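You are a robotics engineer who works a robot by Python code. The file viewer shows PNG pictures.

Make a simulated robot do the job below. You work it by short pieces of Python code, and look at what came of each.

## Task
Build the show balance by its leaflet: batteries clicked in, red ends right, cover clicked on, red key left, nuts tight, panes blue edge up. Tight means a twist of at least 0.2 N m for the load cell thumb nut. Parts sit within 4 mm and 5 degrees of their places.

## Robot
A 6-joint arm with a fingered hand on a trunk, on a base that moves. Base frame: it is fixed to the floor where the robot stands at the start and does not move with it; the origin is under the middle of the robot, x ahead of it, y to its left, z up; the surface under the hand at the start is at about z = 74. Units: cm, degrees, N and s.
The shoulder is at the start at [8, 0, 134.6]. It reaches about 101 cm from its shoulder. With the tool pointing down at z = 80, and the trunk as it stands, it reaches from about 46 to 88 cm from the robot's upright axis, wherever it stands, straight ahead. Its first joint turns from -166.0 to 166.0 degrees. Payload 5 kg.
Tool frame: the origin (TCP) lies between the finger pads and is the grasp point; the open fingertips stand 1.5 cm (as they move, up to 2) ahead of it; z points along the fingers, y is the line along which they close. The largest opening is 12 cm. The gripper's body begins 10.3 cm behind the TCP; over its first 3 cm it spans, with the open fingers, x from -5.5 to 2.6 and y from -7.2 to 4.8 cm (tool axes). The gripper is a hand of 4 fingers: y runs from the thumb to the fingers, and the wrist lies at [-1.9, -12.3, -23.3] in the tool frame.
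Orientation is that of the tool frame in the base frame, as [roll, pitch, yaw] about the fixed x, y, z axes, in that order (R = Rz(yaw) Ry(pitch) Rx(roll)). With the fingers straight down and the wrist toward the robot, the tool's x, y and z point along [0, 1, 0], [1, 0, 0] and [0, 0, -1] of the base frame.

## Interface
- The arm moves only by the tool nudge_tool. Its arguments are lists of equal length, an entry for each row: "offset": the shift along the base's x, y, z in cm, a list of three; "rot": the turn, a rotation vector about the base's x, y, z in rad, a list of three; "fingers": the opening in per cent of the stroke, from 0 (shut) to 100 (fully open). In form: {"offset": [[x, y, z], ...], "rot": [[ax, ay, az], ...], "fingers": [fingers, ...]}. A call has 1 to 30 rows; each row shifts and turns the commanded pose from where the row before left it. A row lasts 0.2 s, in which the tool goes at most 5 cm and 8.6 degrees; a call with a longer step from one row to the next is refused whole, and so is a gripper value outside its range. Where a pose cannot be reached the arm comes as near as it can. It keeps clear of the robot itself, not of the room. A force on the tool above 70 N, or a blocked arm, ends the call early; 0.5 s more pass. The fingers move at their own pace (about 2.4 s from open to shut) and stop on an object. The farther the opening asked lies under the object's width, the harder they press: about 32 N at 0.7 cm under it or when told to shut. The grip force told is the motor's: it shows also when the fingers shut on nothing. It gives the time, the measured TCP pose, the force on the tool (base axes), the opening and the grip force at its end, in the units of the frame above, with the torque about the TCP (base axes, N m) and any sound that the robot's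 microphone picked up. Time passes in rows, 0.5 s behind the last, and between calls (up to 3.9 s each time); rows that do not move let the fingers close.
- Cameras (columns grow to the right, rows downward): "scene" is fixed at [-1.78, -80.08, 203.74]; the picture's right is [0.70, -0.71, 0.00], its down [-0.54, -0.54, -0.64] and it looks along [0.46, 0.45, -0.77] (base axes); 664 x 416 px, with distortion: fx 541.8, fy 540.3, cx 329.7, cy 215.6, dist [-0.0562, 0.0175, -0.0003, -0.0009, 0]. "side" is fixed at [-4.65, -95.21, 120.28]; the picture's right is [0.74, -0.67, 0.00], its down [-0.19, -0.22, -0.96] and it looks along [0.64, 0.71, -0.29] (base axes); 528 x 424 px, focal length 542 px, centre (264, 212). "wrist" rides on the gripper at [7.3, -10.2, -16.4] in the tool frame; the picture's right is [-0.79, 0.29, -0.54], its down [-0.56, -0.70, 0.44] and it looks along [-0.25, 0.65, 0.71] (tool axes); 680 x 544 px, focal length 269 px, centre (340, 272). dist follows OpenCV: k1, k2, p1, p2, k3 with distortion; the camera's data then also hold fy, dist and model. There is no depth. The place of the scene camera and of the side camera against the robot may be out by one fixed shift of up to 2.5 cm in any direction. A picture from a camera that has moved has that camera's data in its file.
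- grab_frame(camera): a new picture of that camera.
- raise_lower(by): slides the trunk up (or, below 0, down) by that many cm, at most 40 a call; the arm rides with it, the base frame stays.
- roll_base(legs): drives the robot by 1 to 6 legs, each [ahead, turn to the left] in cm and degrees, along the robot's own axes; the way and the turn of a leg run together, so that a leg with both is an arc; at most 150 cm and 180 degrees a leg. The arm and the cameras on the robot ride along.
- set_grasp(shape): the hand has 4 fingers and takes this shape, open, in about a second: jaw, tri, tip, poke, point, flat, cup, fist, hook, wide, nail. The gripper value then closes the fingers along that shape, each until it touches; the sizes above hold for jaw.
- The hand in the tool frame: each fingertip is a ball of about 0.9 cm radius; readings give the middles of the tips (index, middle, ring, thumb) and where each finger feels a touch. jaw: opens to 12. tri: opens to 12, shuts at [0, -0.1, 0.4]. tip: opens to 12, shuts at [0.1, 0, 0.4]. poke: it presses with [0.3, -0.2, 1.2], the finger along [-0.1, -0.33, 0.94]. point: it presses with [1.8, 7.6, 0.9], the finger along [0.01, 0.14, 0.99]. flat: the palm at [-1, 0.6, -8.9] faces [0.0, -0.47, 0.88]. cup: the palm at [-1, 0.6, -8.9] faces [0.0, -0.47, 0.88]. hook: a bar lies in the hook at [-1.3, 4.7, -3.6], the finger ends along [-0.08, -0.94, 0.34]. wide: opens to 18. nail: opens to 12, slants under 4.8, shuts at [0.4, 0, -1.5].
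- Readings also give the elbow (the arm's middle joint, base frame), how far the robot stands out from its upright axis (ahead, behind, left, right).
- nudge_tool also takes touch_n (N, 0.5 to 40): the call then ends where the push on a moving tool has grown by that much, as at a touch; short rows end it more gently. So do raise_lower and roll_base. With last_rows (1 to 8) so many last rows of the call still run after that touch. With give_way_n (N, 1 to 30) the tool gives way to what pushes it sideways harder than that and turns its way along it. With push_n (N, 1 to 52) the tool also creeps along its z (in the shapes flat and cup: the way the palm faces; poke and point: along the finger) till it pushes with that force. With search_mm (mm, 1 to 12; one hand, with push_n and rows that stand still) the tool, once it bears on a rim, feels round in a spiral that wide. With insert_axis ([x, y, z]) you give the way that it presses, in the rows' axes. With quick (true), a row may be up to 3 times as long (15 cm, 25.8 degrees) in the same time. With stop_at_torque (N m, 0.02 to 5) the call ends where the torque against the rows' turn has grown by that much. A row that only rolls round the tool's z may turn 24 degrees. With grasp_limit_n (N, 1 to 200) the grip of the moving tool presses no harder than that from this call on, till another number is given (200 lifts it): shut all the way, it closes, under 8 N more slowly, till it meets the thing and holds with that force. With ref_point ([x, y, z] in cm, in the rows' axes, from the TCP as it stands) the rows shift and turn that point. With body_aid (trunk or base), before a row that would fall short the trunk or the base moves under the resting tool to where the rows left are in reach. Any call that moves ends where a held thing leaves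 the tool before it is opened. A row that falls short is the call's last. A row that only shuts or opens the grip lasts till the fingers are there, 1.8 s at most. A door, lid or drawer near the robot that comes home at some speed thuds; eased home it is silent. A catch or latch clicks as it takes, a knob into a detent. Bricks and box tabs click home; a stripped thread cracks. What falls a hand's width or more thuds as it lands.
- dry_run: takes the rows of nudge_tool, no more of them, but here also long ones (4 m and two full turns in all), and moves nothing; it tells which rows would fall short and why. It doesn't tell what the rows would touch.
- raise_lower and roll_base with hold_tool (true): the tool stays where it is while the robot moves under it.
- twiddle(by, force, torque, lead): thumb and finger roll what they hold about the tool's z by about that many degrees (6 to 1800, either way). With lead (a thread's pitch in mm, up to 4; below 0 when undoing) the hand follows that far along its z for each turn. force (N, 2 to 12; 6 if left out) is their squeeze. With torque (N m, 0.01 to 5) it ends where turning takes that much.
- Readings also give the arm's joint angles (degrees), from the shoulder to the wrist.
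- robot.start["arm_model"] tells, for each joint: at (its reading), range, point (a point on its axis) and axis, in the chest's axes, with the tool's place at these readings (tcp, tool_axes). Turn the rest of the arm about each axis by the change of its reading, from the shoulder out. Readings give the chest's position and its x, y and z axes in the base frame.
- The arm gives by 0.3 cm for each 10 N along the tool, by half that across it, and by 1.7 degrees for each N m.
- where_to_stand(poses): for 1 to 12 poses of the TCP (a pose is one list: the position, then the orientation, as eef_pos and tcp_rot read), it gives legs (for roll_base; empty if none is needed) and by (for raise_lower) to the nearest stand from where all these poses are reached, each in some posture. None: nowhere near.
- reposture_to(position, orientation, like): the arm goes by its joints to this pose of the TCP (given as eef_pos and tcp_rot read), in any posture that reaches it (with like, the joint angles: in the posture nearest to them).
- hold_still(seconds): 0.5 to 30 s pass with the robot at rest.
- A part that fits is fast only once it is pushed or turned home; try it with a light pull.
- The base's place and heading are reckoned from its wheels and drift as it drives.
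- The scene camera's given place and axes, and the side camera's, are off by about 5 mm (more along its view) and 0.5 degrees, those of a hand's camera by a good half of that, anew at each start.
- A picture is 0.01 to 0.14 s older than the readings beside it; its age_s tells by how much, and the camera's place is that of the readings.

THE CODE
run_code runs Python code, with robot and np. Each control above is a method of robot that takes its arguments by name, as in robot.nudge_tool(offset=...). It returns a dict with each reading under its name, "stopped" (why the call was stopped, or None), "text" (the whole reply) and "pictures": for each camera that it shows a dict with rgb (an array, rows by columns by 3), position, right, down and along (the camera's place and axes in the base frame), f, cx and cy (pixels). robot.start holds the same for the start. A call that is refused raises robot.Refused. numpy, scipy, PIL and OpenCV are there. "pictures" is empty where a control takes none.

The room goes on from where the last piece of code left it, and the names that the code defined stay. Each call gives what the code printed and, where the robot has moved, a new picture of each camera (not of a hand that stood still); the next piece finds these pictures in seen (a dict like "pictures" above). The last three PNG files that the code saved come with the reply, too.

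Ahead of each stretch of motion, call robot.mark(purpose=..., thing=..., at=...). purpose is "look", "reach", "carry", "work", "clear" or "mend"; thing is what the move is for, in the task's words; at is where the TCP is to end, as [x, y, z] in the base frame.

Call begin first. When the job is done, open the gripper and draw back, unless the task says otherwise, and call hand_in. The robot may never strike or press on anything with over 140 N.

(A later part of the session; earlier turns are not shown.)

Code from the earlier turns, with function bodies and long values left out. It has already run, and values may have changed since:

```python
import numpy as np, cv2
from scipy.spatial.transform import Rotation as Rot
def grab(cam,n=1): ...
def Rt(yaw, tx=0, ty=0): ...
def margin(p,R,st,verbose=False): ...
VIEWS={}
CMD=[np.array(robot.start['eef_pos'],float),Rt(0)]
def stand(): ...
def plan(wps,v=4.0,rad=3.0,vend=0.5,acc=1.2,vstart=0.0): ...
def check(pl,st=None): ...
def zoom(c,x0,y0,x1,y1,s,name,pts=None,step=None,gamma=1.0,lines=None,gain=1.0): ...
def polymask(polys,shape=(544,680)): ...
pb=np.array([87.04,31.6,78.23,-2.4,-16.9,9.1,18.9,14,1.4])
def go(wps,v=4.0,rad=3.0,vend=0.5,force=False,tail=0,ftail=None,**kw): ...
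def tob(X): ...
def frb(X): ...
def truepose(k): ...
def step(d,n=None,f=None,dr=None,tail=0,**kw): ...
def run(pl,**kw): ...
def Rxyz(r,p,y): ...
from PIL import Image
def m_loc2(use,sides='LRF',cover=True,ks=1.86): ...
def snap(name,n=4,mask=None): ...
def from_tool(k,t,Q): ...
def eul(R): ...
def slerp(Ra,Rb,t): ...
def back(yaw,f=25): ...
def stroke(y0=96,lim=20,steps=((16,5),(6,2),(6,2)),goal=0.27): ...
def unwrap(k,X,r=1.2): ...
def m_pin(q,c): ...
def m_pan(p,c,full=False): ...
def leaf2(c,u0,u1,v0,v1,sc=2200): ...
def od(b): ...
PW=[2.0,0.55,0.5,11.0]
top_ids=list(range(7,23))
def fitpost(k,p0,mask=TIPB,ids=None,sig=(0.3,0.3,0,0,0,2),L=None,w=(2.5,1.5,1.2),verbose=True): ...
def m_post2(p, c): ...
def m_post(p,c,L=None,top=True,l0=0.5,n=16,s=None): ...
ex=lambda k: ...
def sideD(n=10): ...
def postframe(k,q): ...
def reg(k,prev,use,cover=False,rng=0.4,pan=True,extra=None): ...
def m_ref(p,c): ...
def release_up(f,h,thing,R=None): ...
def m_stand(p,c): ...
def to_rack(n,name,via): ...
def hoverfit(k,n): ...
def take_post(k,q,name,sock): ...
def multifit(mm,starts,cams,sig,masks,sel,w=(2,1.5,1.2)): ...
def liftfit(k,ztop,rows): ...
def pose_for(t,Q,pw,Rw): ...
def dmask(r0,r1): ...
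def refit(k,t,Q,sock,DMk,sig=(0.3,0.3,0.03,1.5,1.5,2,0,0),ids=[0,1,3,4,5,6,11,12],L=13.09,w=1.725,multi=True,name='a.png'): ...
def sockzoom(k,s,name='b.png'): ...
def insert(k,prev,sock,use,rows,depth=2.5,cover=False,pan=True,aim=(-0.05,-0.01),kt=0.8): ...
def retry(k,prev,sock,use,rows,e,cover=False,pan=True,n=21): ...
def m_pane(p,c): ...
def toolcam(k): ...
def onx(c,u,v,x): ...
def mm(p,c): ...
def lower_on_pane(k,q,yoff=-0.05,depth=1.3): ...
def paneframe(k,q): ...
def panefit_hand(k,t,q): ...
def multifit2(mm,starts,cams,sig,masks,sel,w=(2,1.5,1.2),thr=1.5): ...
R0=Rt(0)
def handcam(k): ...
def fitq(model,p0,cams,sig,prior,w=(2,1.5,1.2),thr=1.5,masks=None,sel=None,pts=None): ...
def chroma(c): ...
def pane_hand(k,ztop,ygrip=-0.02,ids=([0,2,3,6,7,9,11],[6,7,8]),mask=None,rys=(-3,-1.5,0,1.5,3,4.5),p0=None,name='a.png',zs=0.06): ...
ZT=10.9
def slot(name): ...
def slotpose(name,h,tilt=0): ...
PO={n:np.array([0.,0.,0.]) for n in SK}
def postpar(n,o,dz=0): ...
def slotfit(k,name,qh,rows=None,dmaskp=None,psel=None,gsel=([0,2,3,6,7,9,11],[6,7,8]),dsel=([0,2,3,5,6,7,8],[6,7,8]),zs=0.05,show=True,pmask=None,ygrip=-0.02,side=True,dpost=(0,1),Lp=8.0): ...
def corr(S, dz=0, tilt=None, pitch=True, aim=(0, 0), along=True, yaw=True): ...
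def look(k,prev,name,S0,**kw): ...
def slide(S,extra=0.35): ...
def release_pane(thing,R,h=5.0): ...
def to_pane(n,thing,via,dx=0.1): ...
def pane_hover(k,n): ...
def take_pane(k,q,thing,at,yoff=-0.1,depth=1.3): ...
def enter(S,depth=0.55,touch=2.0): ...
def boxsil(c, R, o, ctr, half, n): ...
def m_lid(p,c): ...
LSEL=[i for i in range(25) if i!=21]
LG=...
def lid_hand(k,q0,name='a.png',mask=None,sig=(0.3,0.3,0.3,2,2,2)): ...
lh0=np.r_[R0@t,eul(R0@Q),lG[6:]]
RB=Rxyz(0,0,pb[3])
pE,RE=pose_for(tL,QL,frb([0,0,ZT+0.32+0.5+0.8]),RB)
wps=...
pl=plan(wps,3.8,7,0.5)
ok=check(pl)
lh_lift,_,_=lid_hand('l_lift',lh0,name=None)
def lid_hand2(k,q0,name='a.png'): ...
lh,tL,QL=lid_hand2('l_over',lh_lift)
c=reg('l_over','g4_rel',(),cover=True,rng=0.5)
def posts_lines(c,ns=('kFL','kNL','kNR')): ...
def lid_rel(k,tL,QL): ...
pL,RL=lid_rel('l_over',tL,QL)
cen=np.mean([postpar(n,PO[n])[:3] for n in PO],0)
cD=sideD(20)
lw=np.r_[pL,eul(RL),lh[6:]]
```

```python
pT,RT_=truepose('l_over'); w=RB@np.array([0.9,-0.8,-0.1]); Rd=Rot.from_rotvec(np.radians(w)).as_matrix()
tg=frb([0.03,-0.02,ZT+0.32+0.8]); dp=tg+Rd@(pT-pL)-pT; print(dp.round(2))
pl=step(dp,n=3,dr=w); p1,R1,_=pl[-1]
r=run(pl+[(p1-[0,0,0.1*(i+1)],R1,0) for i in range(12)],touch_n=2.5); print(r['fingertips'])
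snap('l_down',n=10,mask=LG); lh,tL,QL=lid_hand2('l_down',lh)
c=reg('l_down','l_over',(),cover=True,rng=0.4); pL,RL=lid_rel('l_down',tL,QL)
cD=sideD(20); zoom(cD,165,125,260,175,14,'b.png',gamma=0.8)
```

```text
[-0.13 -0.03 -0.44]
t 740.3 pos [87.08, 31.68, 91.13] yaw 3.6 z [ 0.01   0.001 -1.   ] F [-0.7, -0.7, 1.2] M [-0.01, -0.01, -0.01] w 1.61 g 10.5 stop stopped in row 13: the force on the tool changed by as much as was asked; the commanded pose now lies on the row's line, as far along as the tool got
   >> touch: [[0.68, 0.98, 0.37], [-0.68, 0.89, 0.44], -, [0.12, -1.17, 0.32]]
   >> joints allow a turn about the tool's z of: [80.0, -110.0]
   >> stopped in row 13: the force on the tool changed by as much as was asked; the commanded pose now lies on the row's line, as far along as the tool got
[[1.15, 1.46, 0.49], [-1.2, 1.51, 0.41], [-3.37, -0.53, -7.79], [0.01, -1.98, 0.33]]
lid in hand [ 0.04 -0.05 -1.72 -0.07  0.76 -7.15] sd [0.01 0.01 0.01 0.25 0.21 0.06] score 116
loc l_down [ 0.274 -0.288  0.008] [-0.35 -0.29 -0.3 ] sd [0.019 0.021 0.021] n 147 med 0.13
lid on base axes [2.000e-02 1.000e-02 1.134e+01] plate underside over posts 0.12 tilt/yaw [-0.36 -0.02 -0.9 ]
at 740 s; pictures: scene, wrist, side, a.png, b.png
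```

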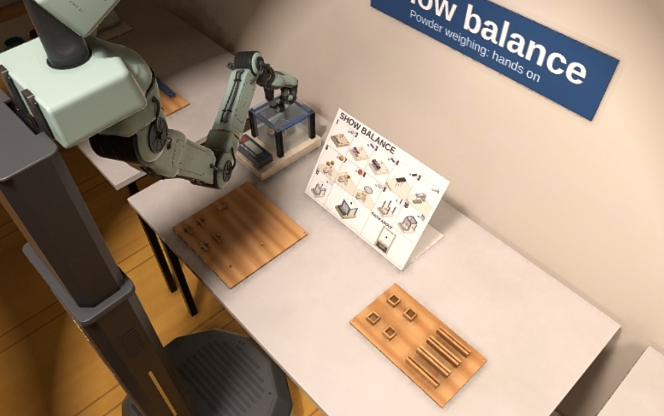

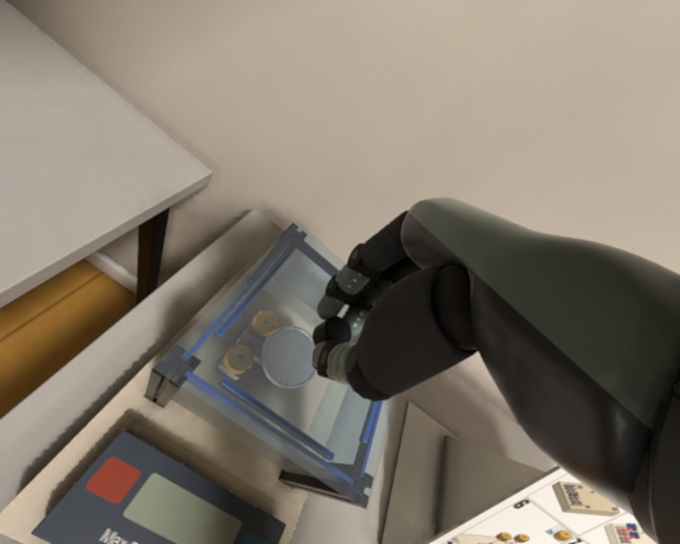

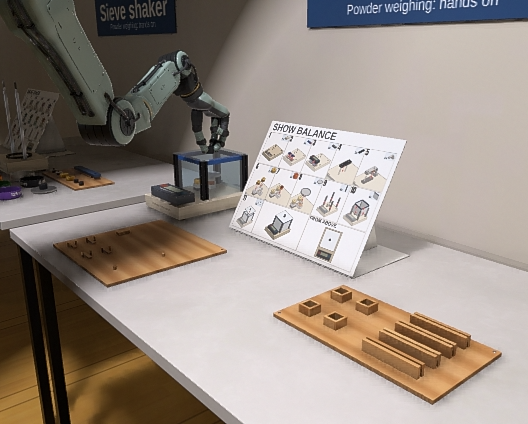

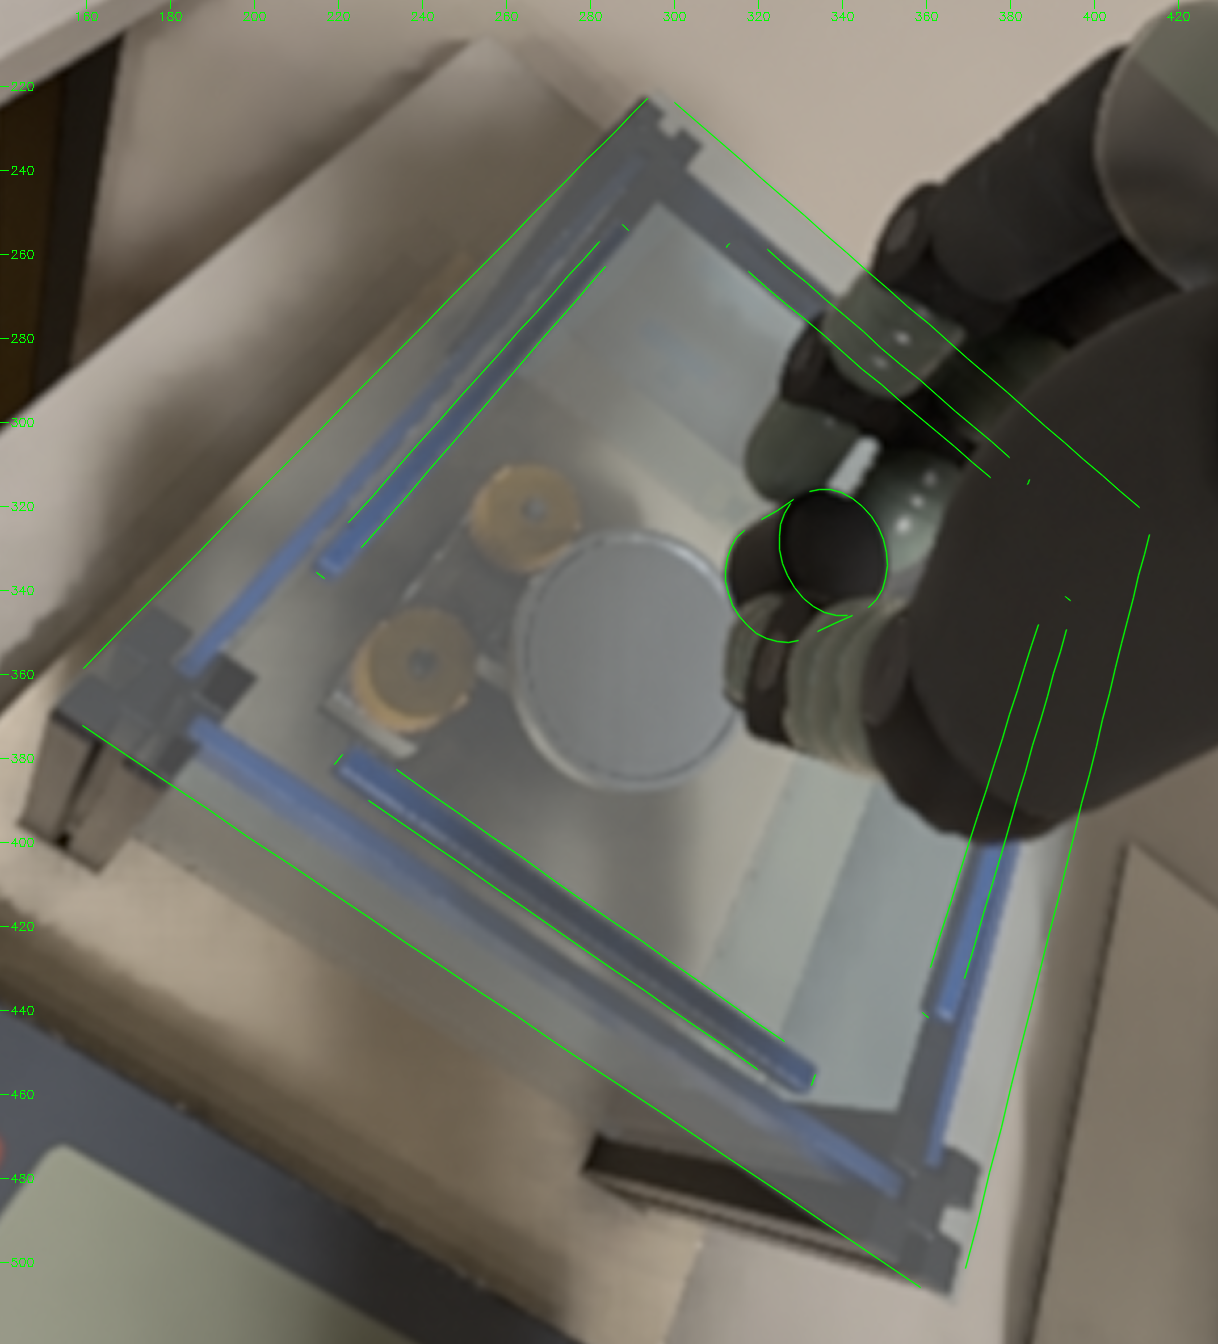

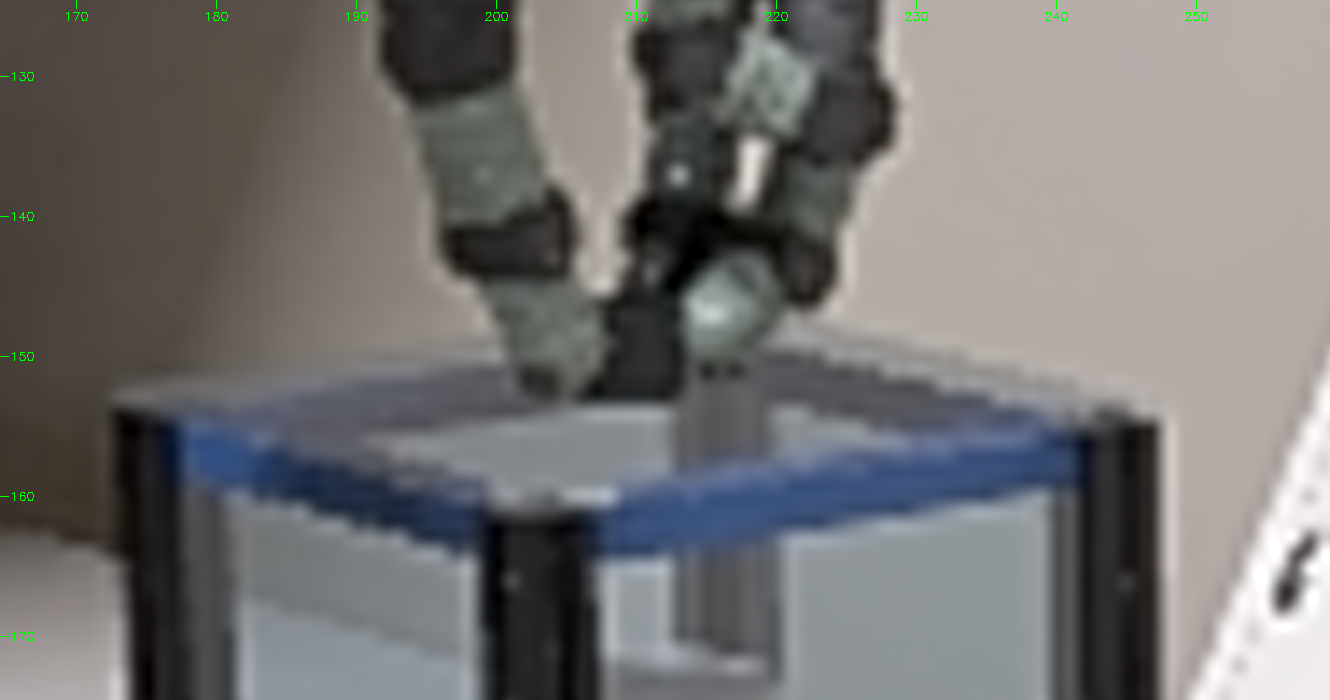

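```python
pF=np.array([75.0,29.0,99.0])
robot.mark(purpose='clear',thing='lid',at=pF.tolist())
p0=CMD[0].copy()+[0,0,0.04]; Ra=CMD[1]
pl=[(p0,Ra,18),(p0,Ra,24),(p0+[0,0,0.15],Ra,28),(p0+[0,0,0.8],Ra,30),(p0+[0,0,2.0],Ra,33),(p0+[-0.3,0,3.6],Ra,38),(p0+[-1.4,-0.3,5.2],slerp(Ra,Rt(0),0.2),44),(p0+[-3.6,-0.8,6.5],slerp(Ra,Rt(0),0.4),50),(p0+[-6.5,-1.4,7.3],slerp(Ra,Rt(0),0.6),56),(p0+[-9.2,-2.0,7.7],slerp(Ra,Rt(0),0.8),60),(p0+[-11.2,-2.5,7.9],Rt(0),62),(pF,Rt(0),62)]
if check(pl):
    r=run(pl); print(r['text'])
    snap('fin',n=10)
```

```text
rows 12 min margin 10.0 at 11; every row is in reach
t 744.0 pos [75.17, 28.94, 98.94] yaw 0.3 z [-0.002 -0.003 -1.   ] F [0.3, -0.3, 0.4] M [-0.06, 0.02, -0.01] w 7.25 g 0.1 stop None
   >> joints allow a turn about the tool's z of: [30.0, -100.0]
   cmd [75. 29. 99.] err [ 0.17 -0.06 -0.06]
time_s: 744.0
eef_pos: [75.17, 28.94, 98.94]
tcp_rot: [-179.9, 0.2, 90.3]
force: [0.3, -0.3, 0.4]
moment: [-0.06, 0.02, -0.01]
grip_width: 7.25
grasp_force: 0.1
shape: tri
fingertips: [[1.14, 4.58, 0.48], [-1.1, 4.59, 0.57], [-3.31, -0.77, -6.59], [-0.05, -4.71, 0.33]]
joint angles: [-35.5, 22.7, 0.0, 112.4, -21.1, -102.8, 24.9]
elbow: [41.17, 11.42, 100.84]
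joints allow a turn about the tool's z of: [30.0, -100.0]
trunk travel left (down, up): [-64.9, 19.1]
robot x, y, heading: [17.47, 0.54, 0.7]
stands out: [66.2, 29.6, 37.7, 33.8]
chest position: [17.69, 0.03, 136.99]
chest axes: [[1.0, 0.0086, 0.0], [-0.0086, 1.0, 0.0], [0.0, 0.0, 1.0]]
at 744 s; pictures: scene, wrist, side
```

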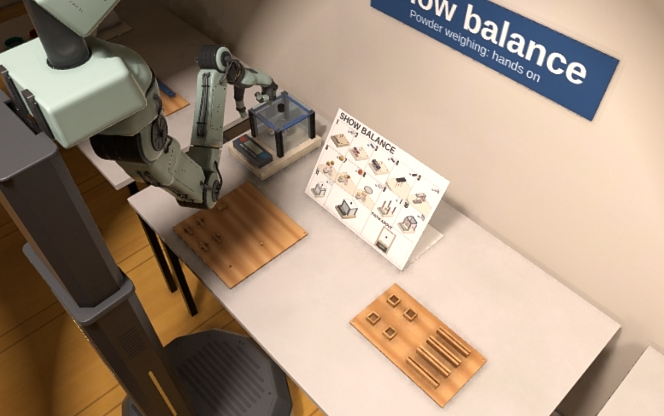

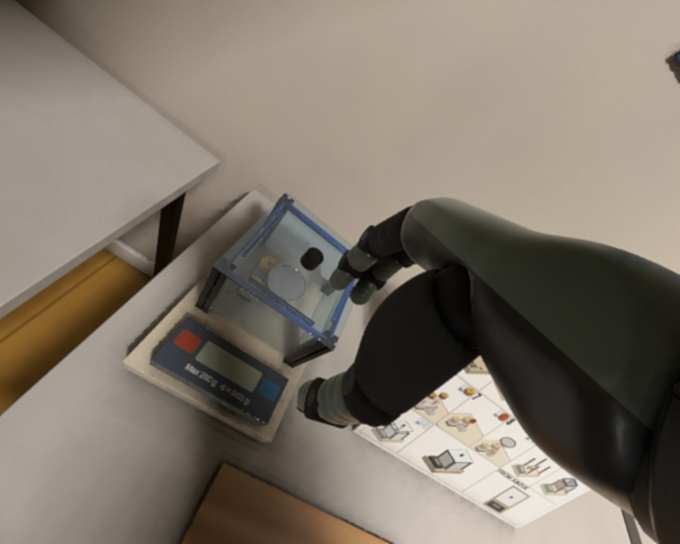

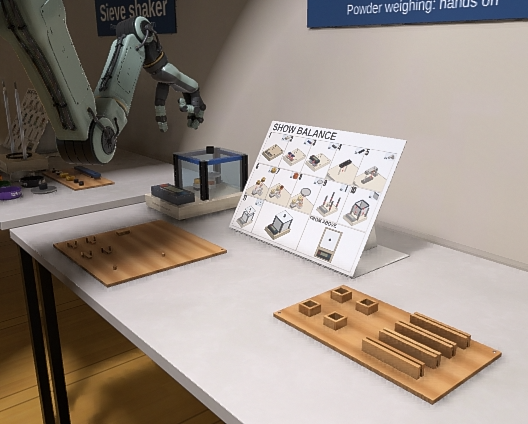

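```python
FM=polymask([[(325,280),(340,250),(400,205),(420,190),(680,250),(680,544),(620,544),(470,362),(385,430),(335,432),(296,415),(296,380),(345,372),(355,305)]])
VIEWS['fin']['mask']=FM
c=reg('fin','g4_in',(),cover=True,rng=0.5); cD=sideD(30)
lw=np.r_[frb([0.02,0.01,11.33]),0,0,pb[3]-0.9,lh[6:]]
pr=lambda q:np.r_[(q[:3]-lw[:3])/0.4,(q[3:6]-lw[3:6])/2.0]
q,sc,sd=fitq(m_lid,lw,[c,cD],[0.1]*3+[1]*3+[0]*8,pr,w=(2,1.5,1.2),thr=2.0,masks=[FM,np.zeros((424,528),np.uint8)],sel=[LSEL,[0,2,20,22,23,24]])
print('lid',tob(q[:3]).round(2),eul(RB.T@Rxyz(*q[3:6])).round(2),sd[:6].round(2))
zoom(c,115,180,385,450,4.4,'a.png',gamma=0.75,lines=m_lid(q,c)[:4]+m_lid(q,c)[20:])
zoom(cD,140,135,265,228,10,'b.png',gamma=0.8)
s0=robot.start['pictures']['scene']['rgb'].astype(np.float32); s1=grab('scene',6)['f32']
Image.fromarray(np.clip(np.hstack([s0,s1]),0,255).astype(np.uint8)).save('c.png')
```

```text
loc fin [ 0.409 -0.07  -0.028] [-0.42  0.03 -0.54] sd [0.032 0.039 0.034] n 217 med 0.20
lid [ 0.06 -0.08 11.26] [-0.36 -0.02 -1.06] [0.02 0.01 0.02 0.23 0.13 0.14]
at 744 s; pictures: a.png, b.png, c.png
```

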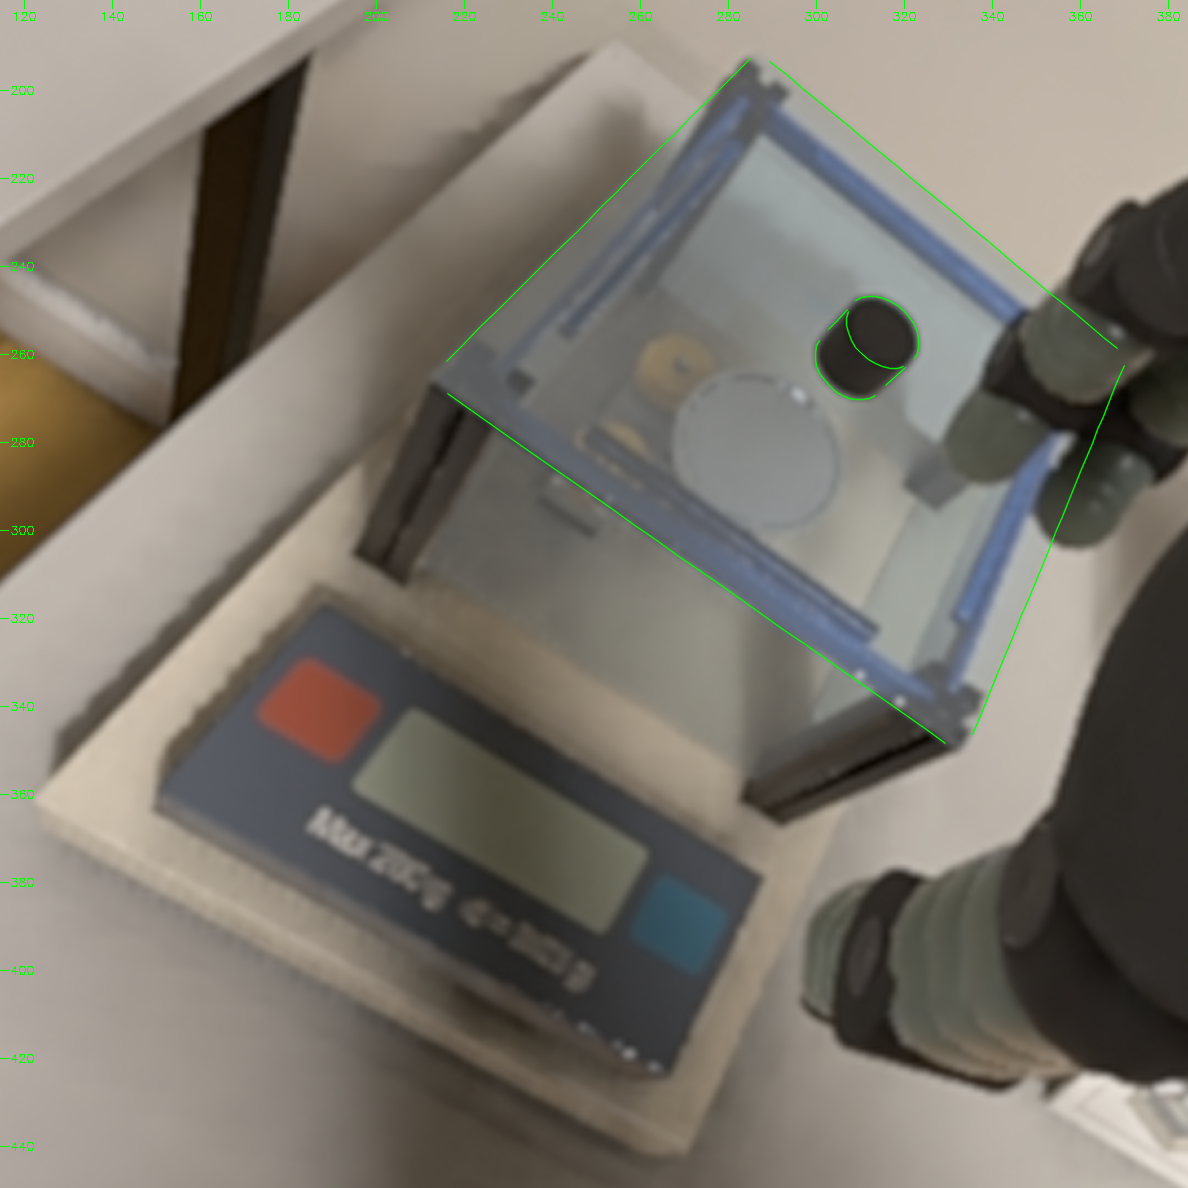

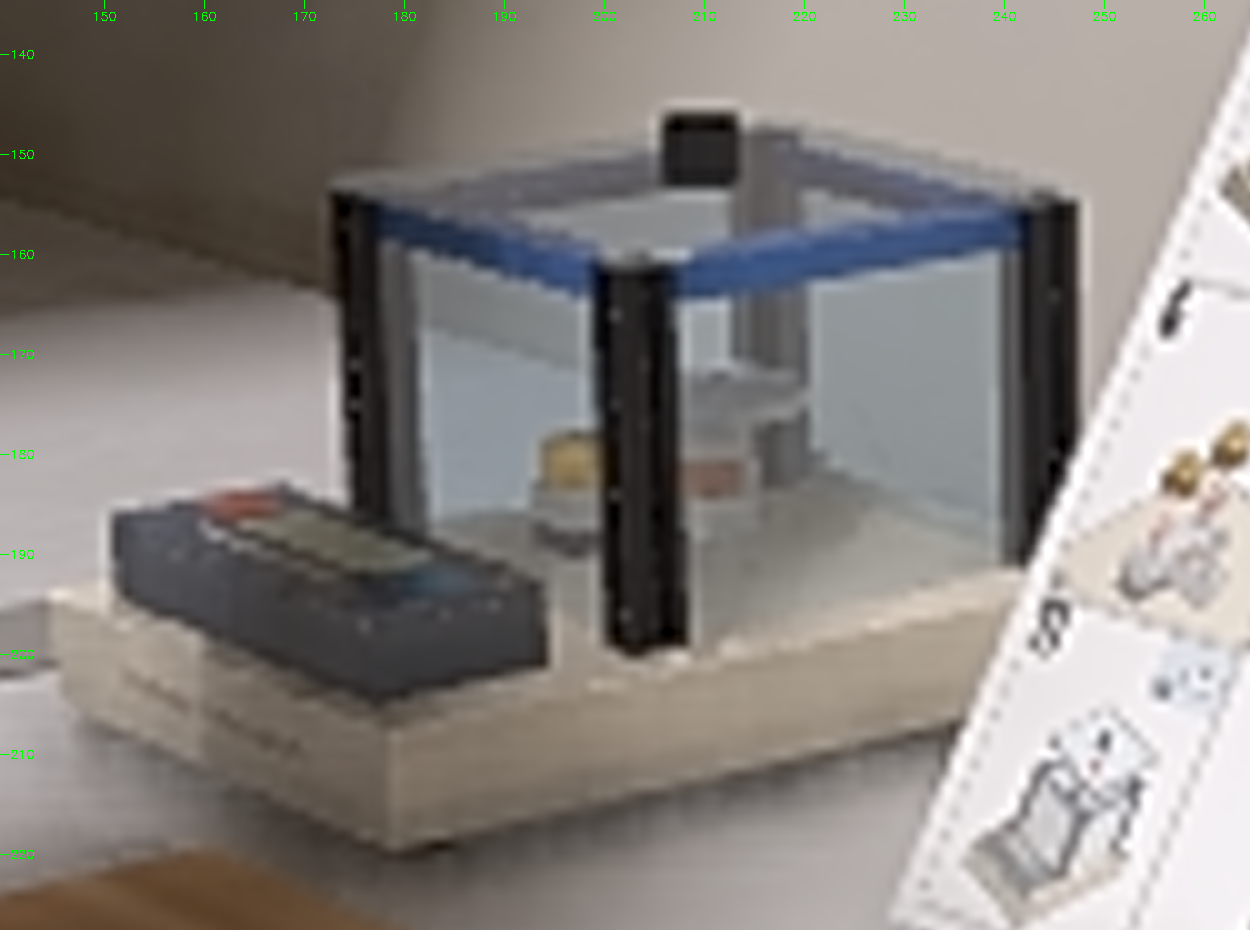

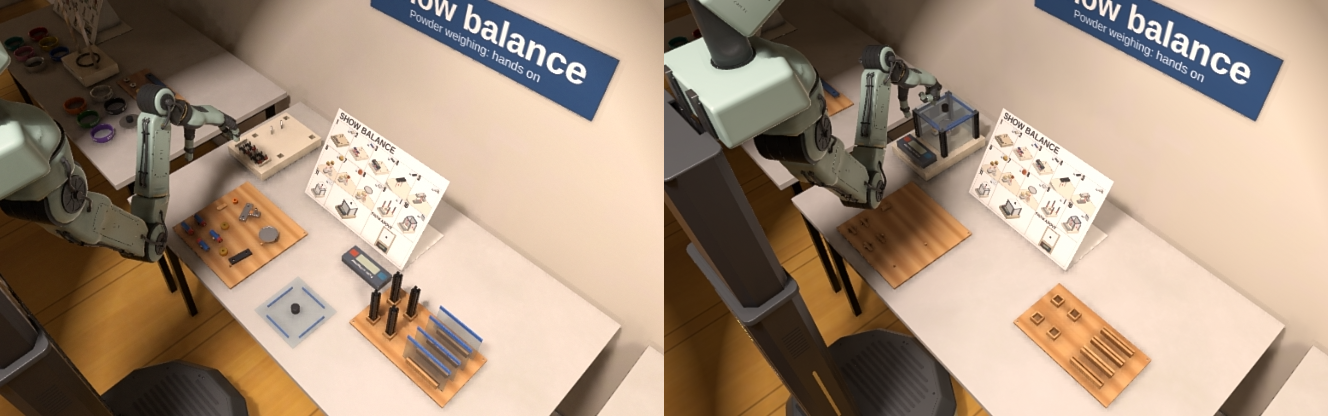

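Request:
hand_in()

```text
Handed in.
```

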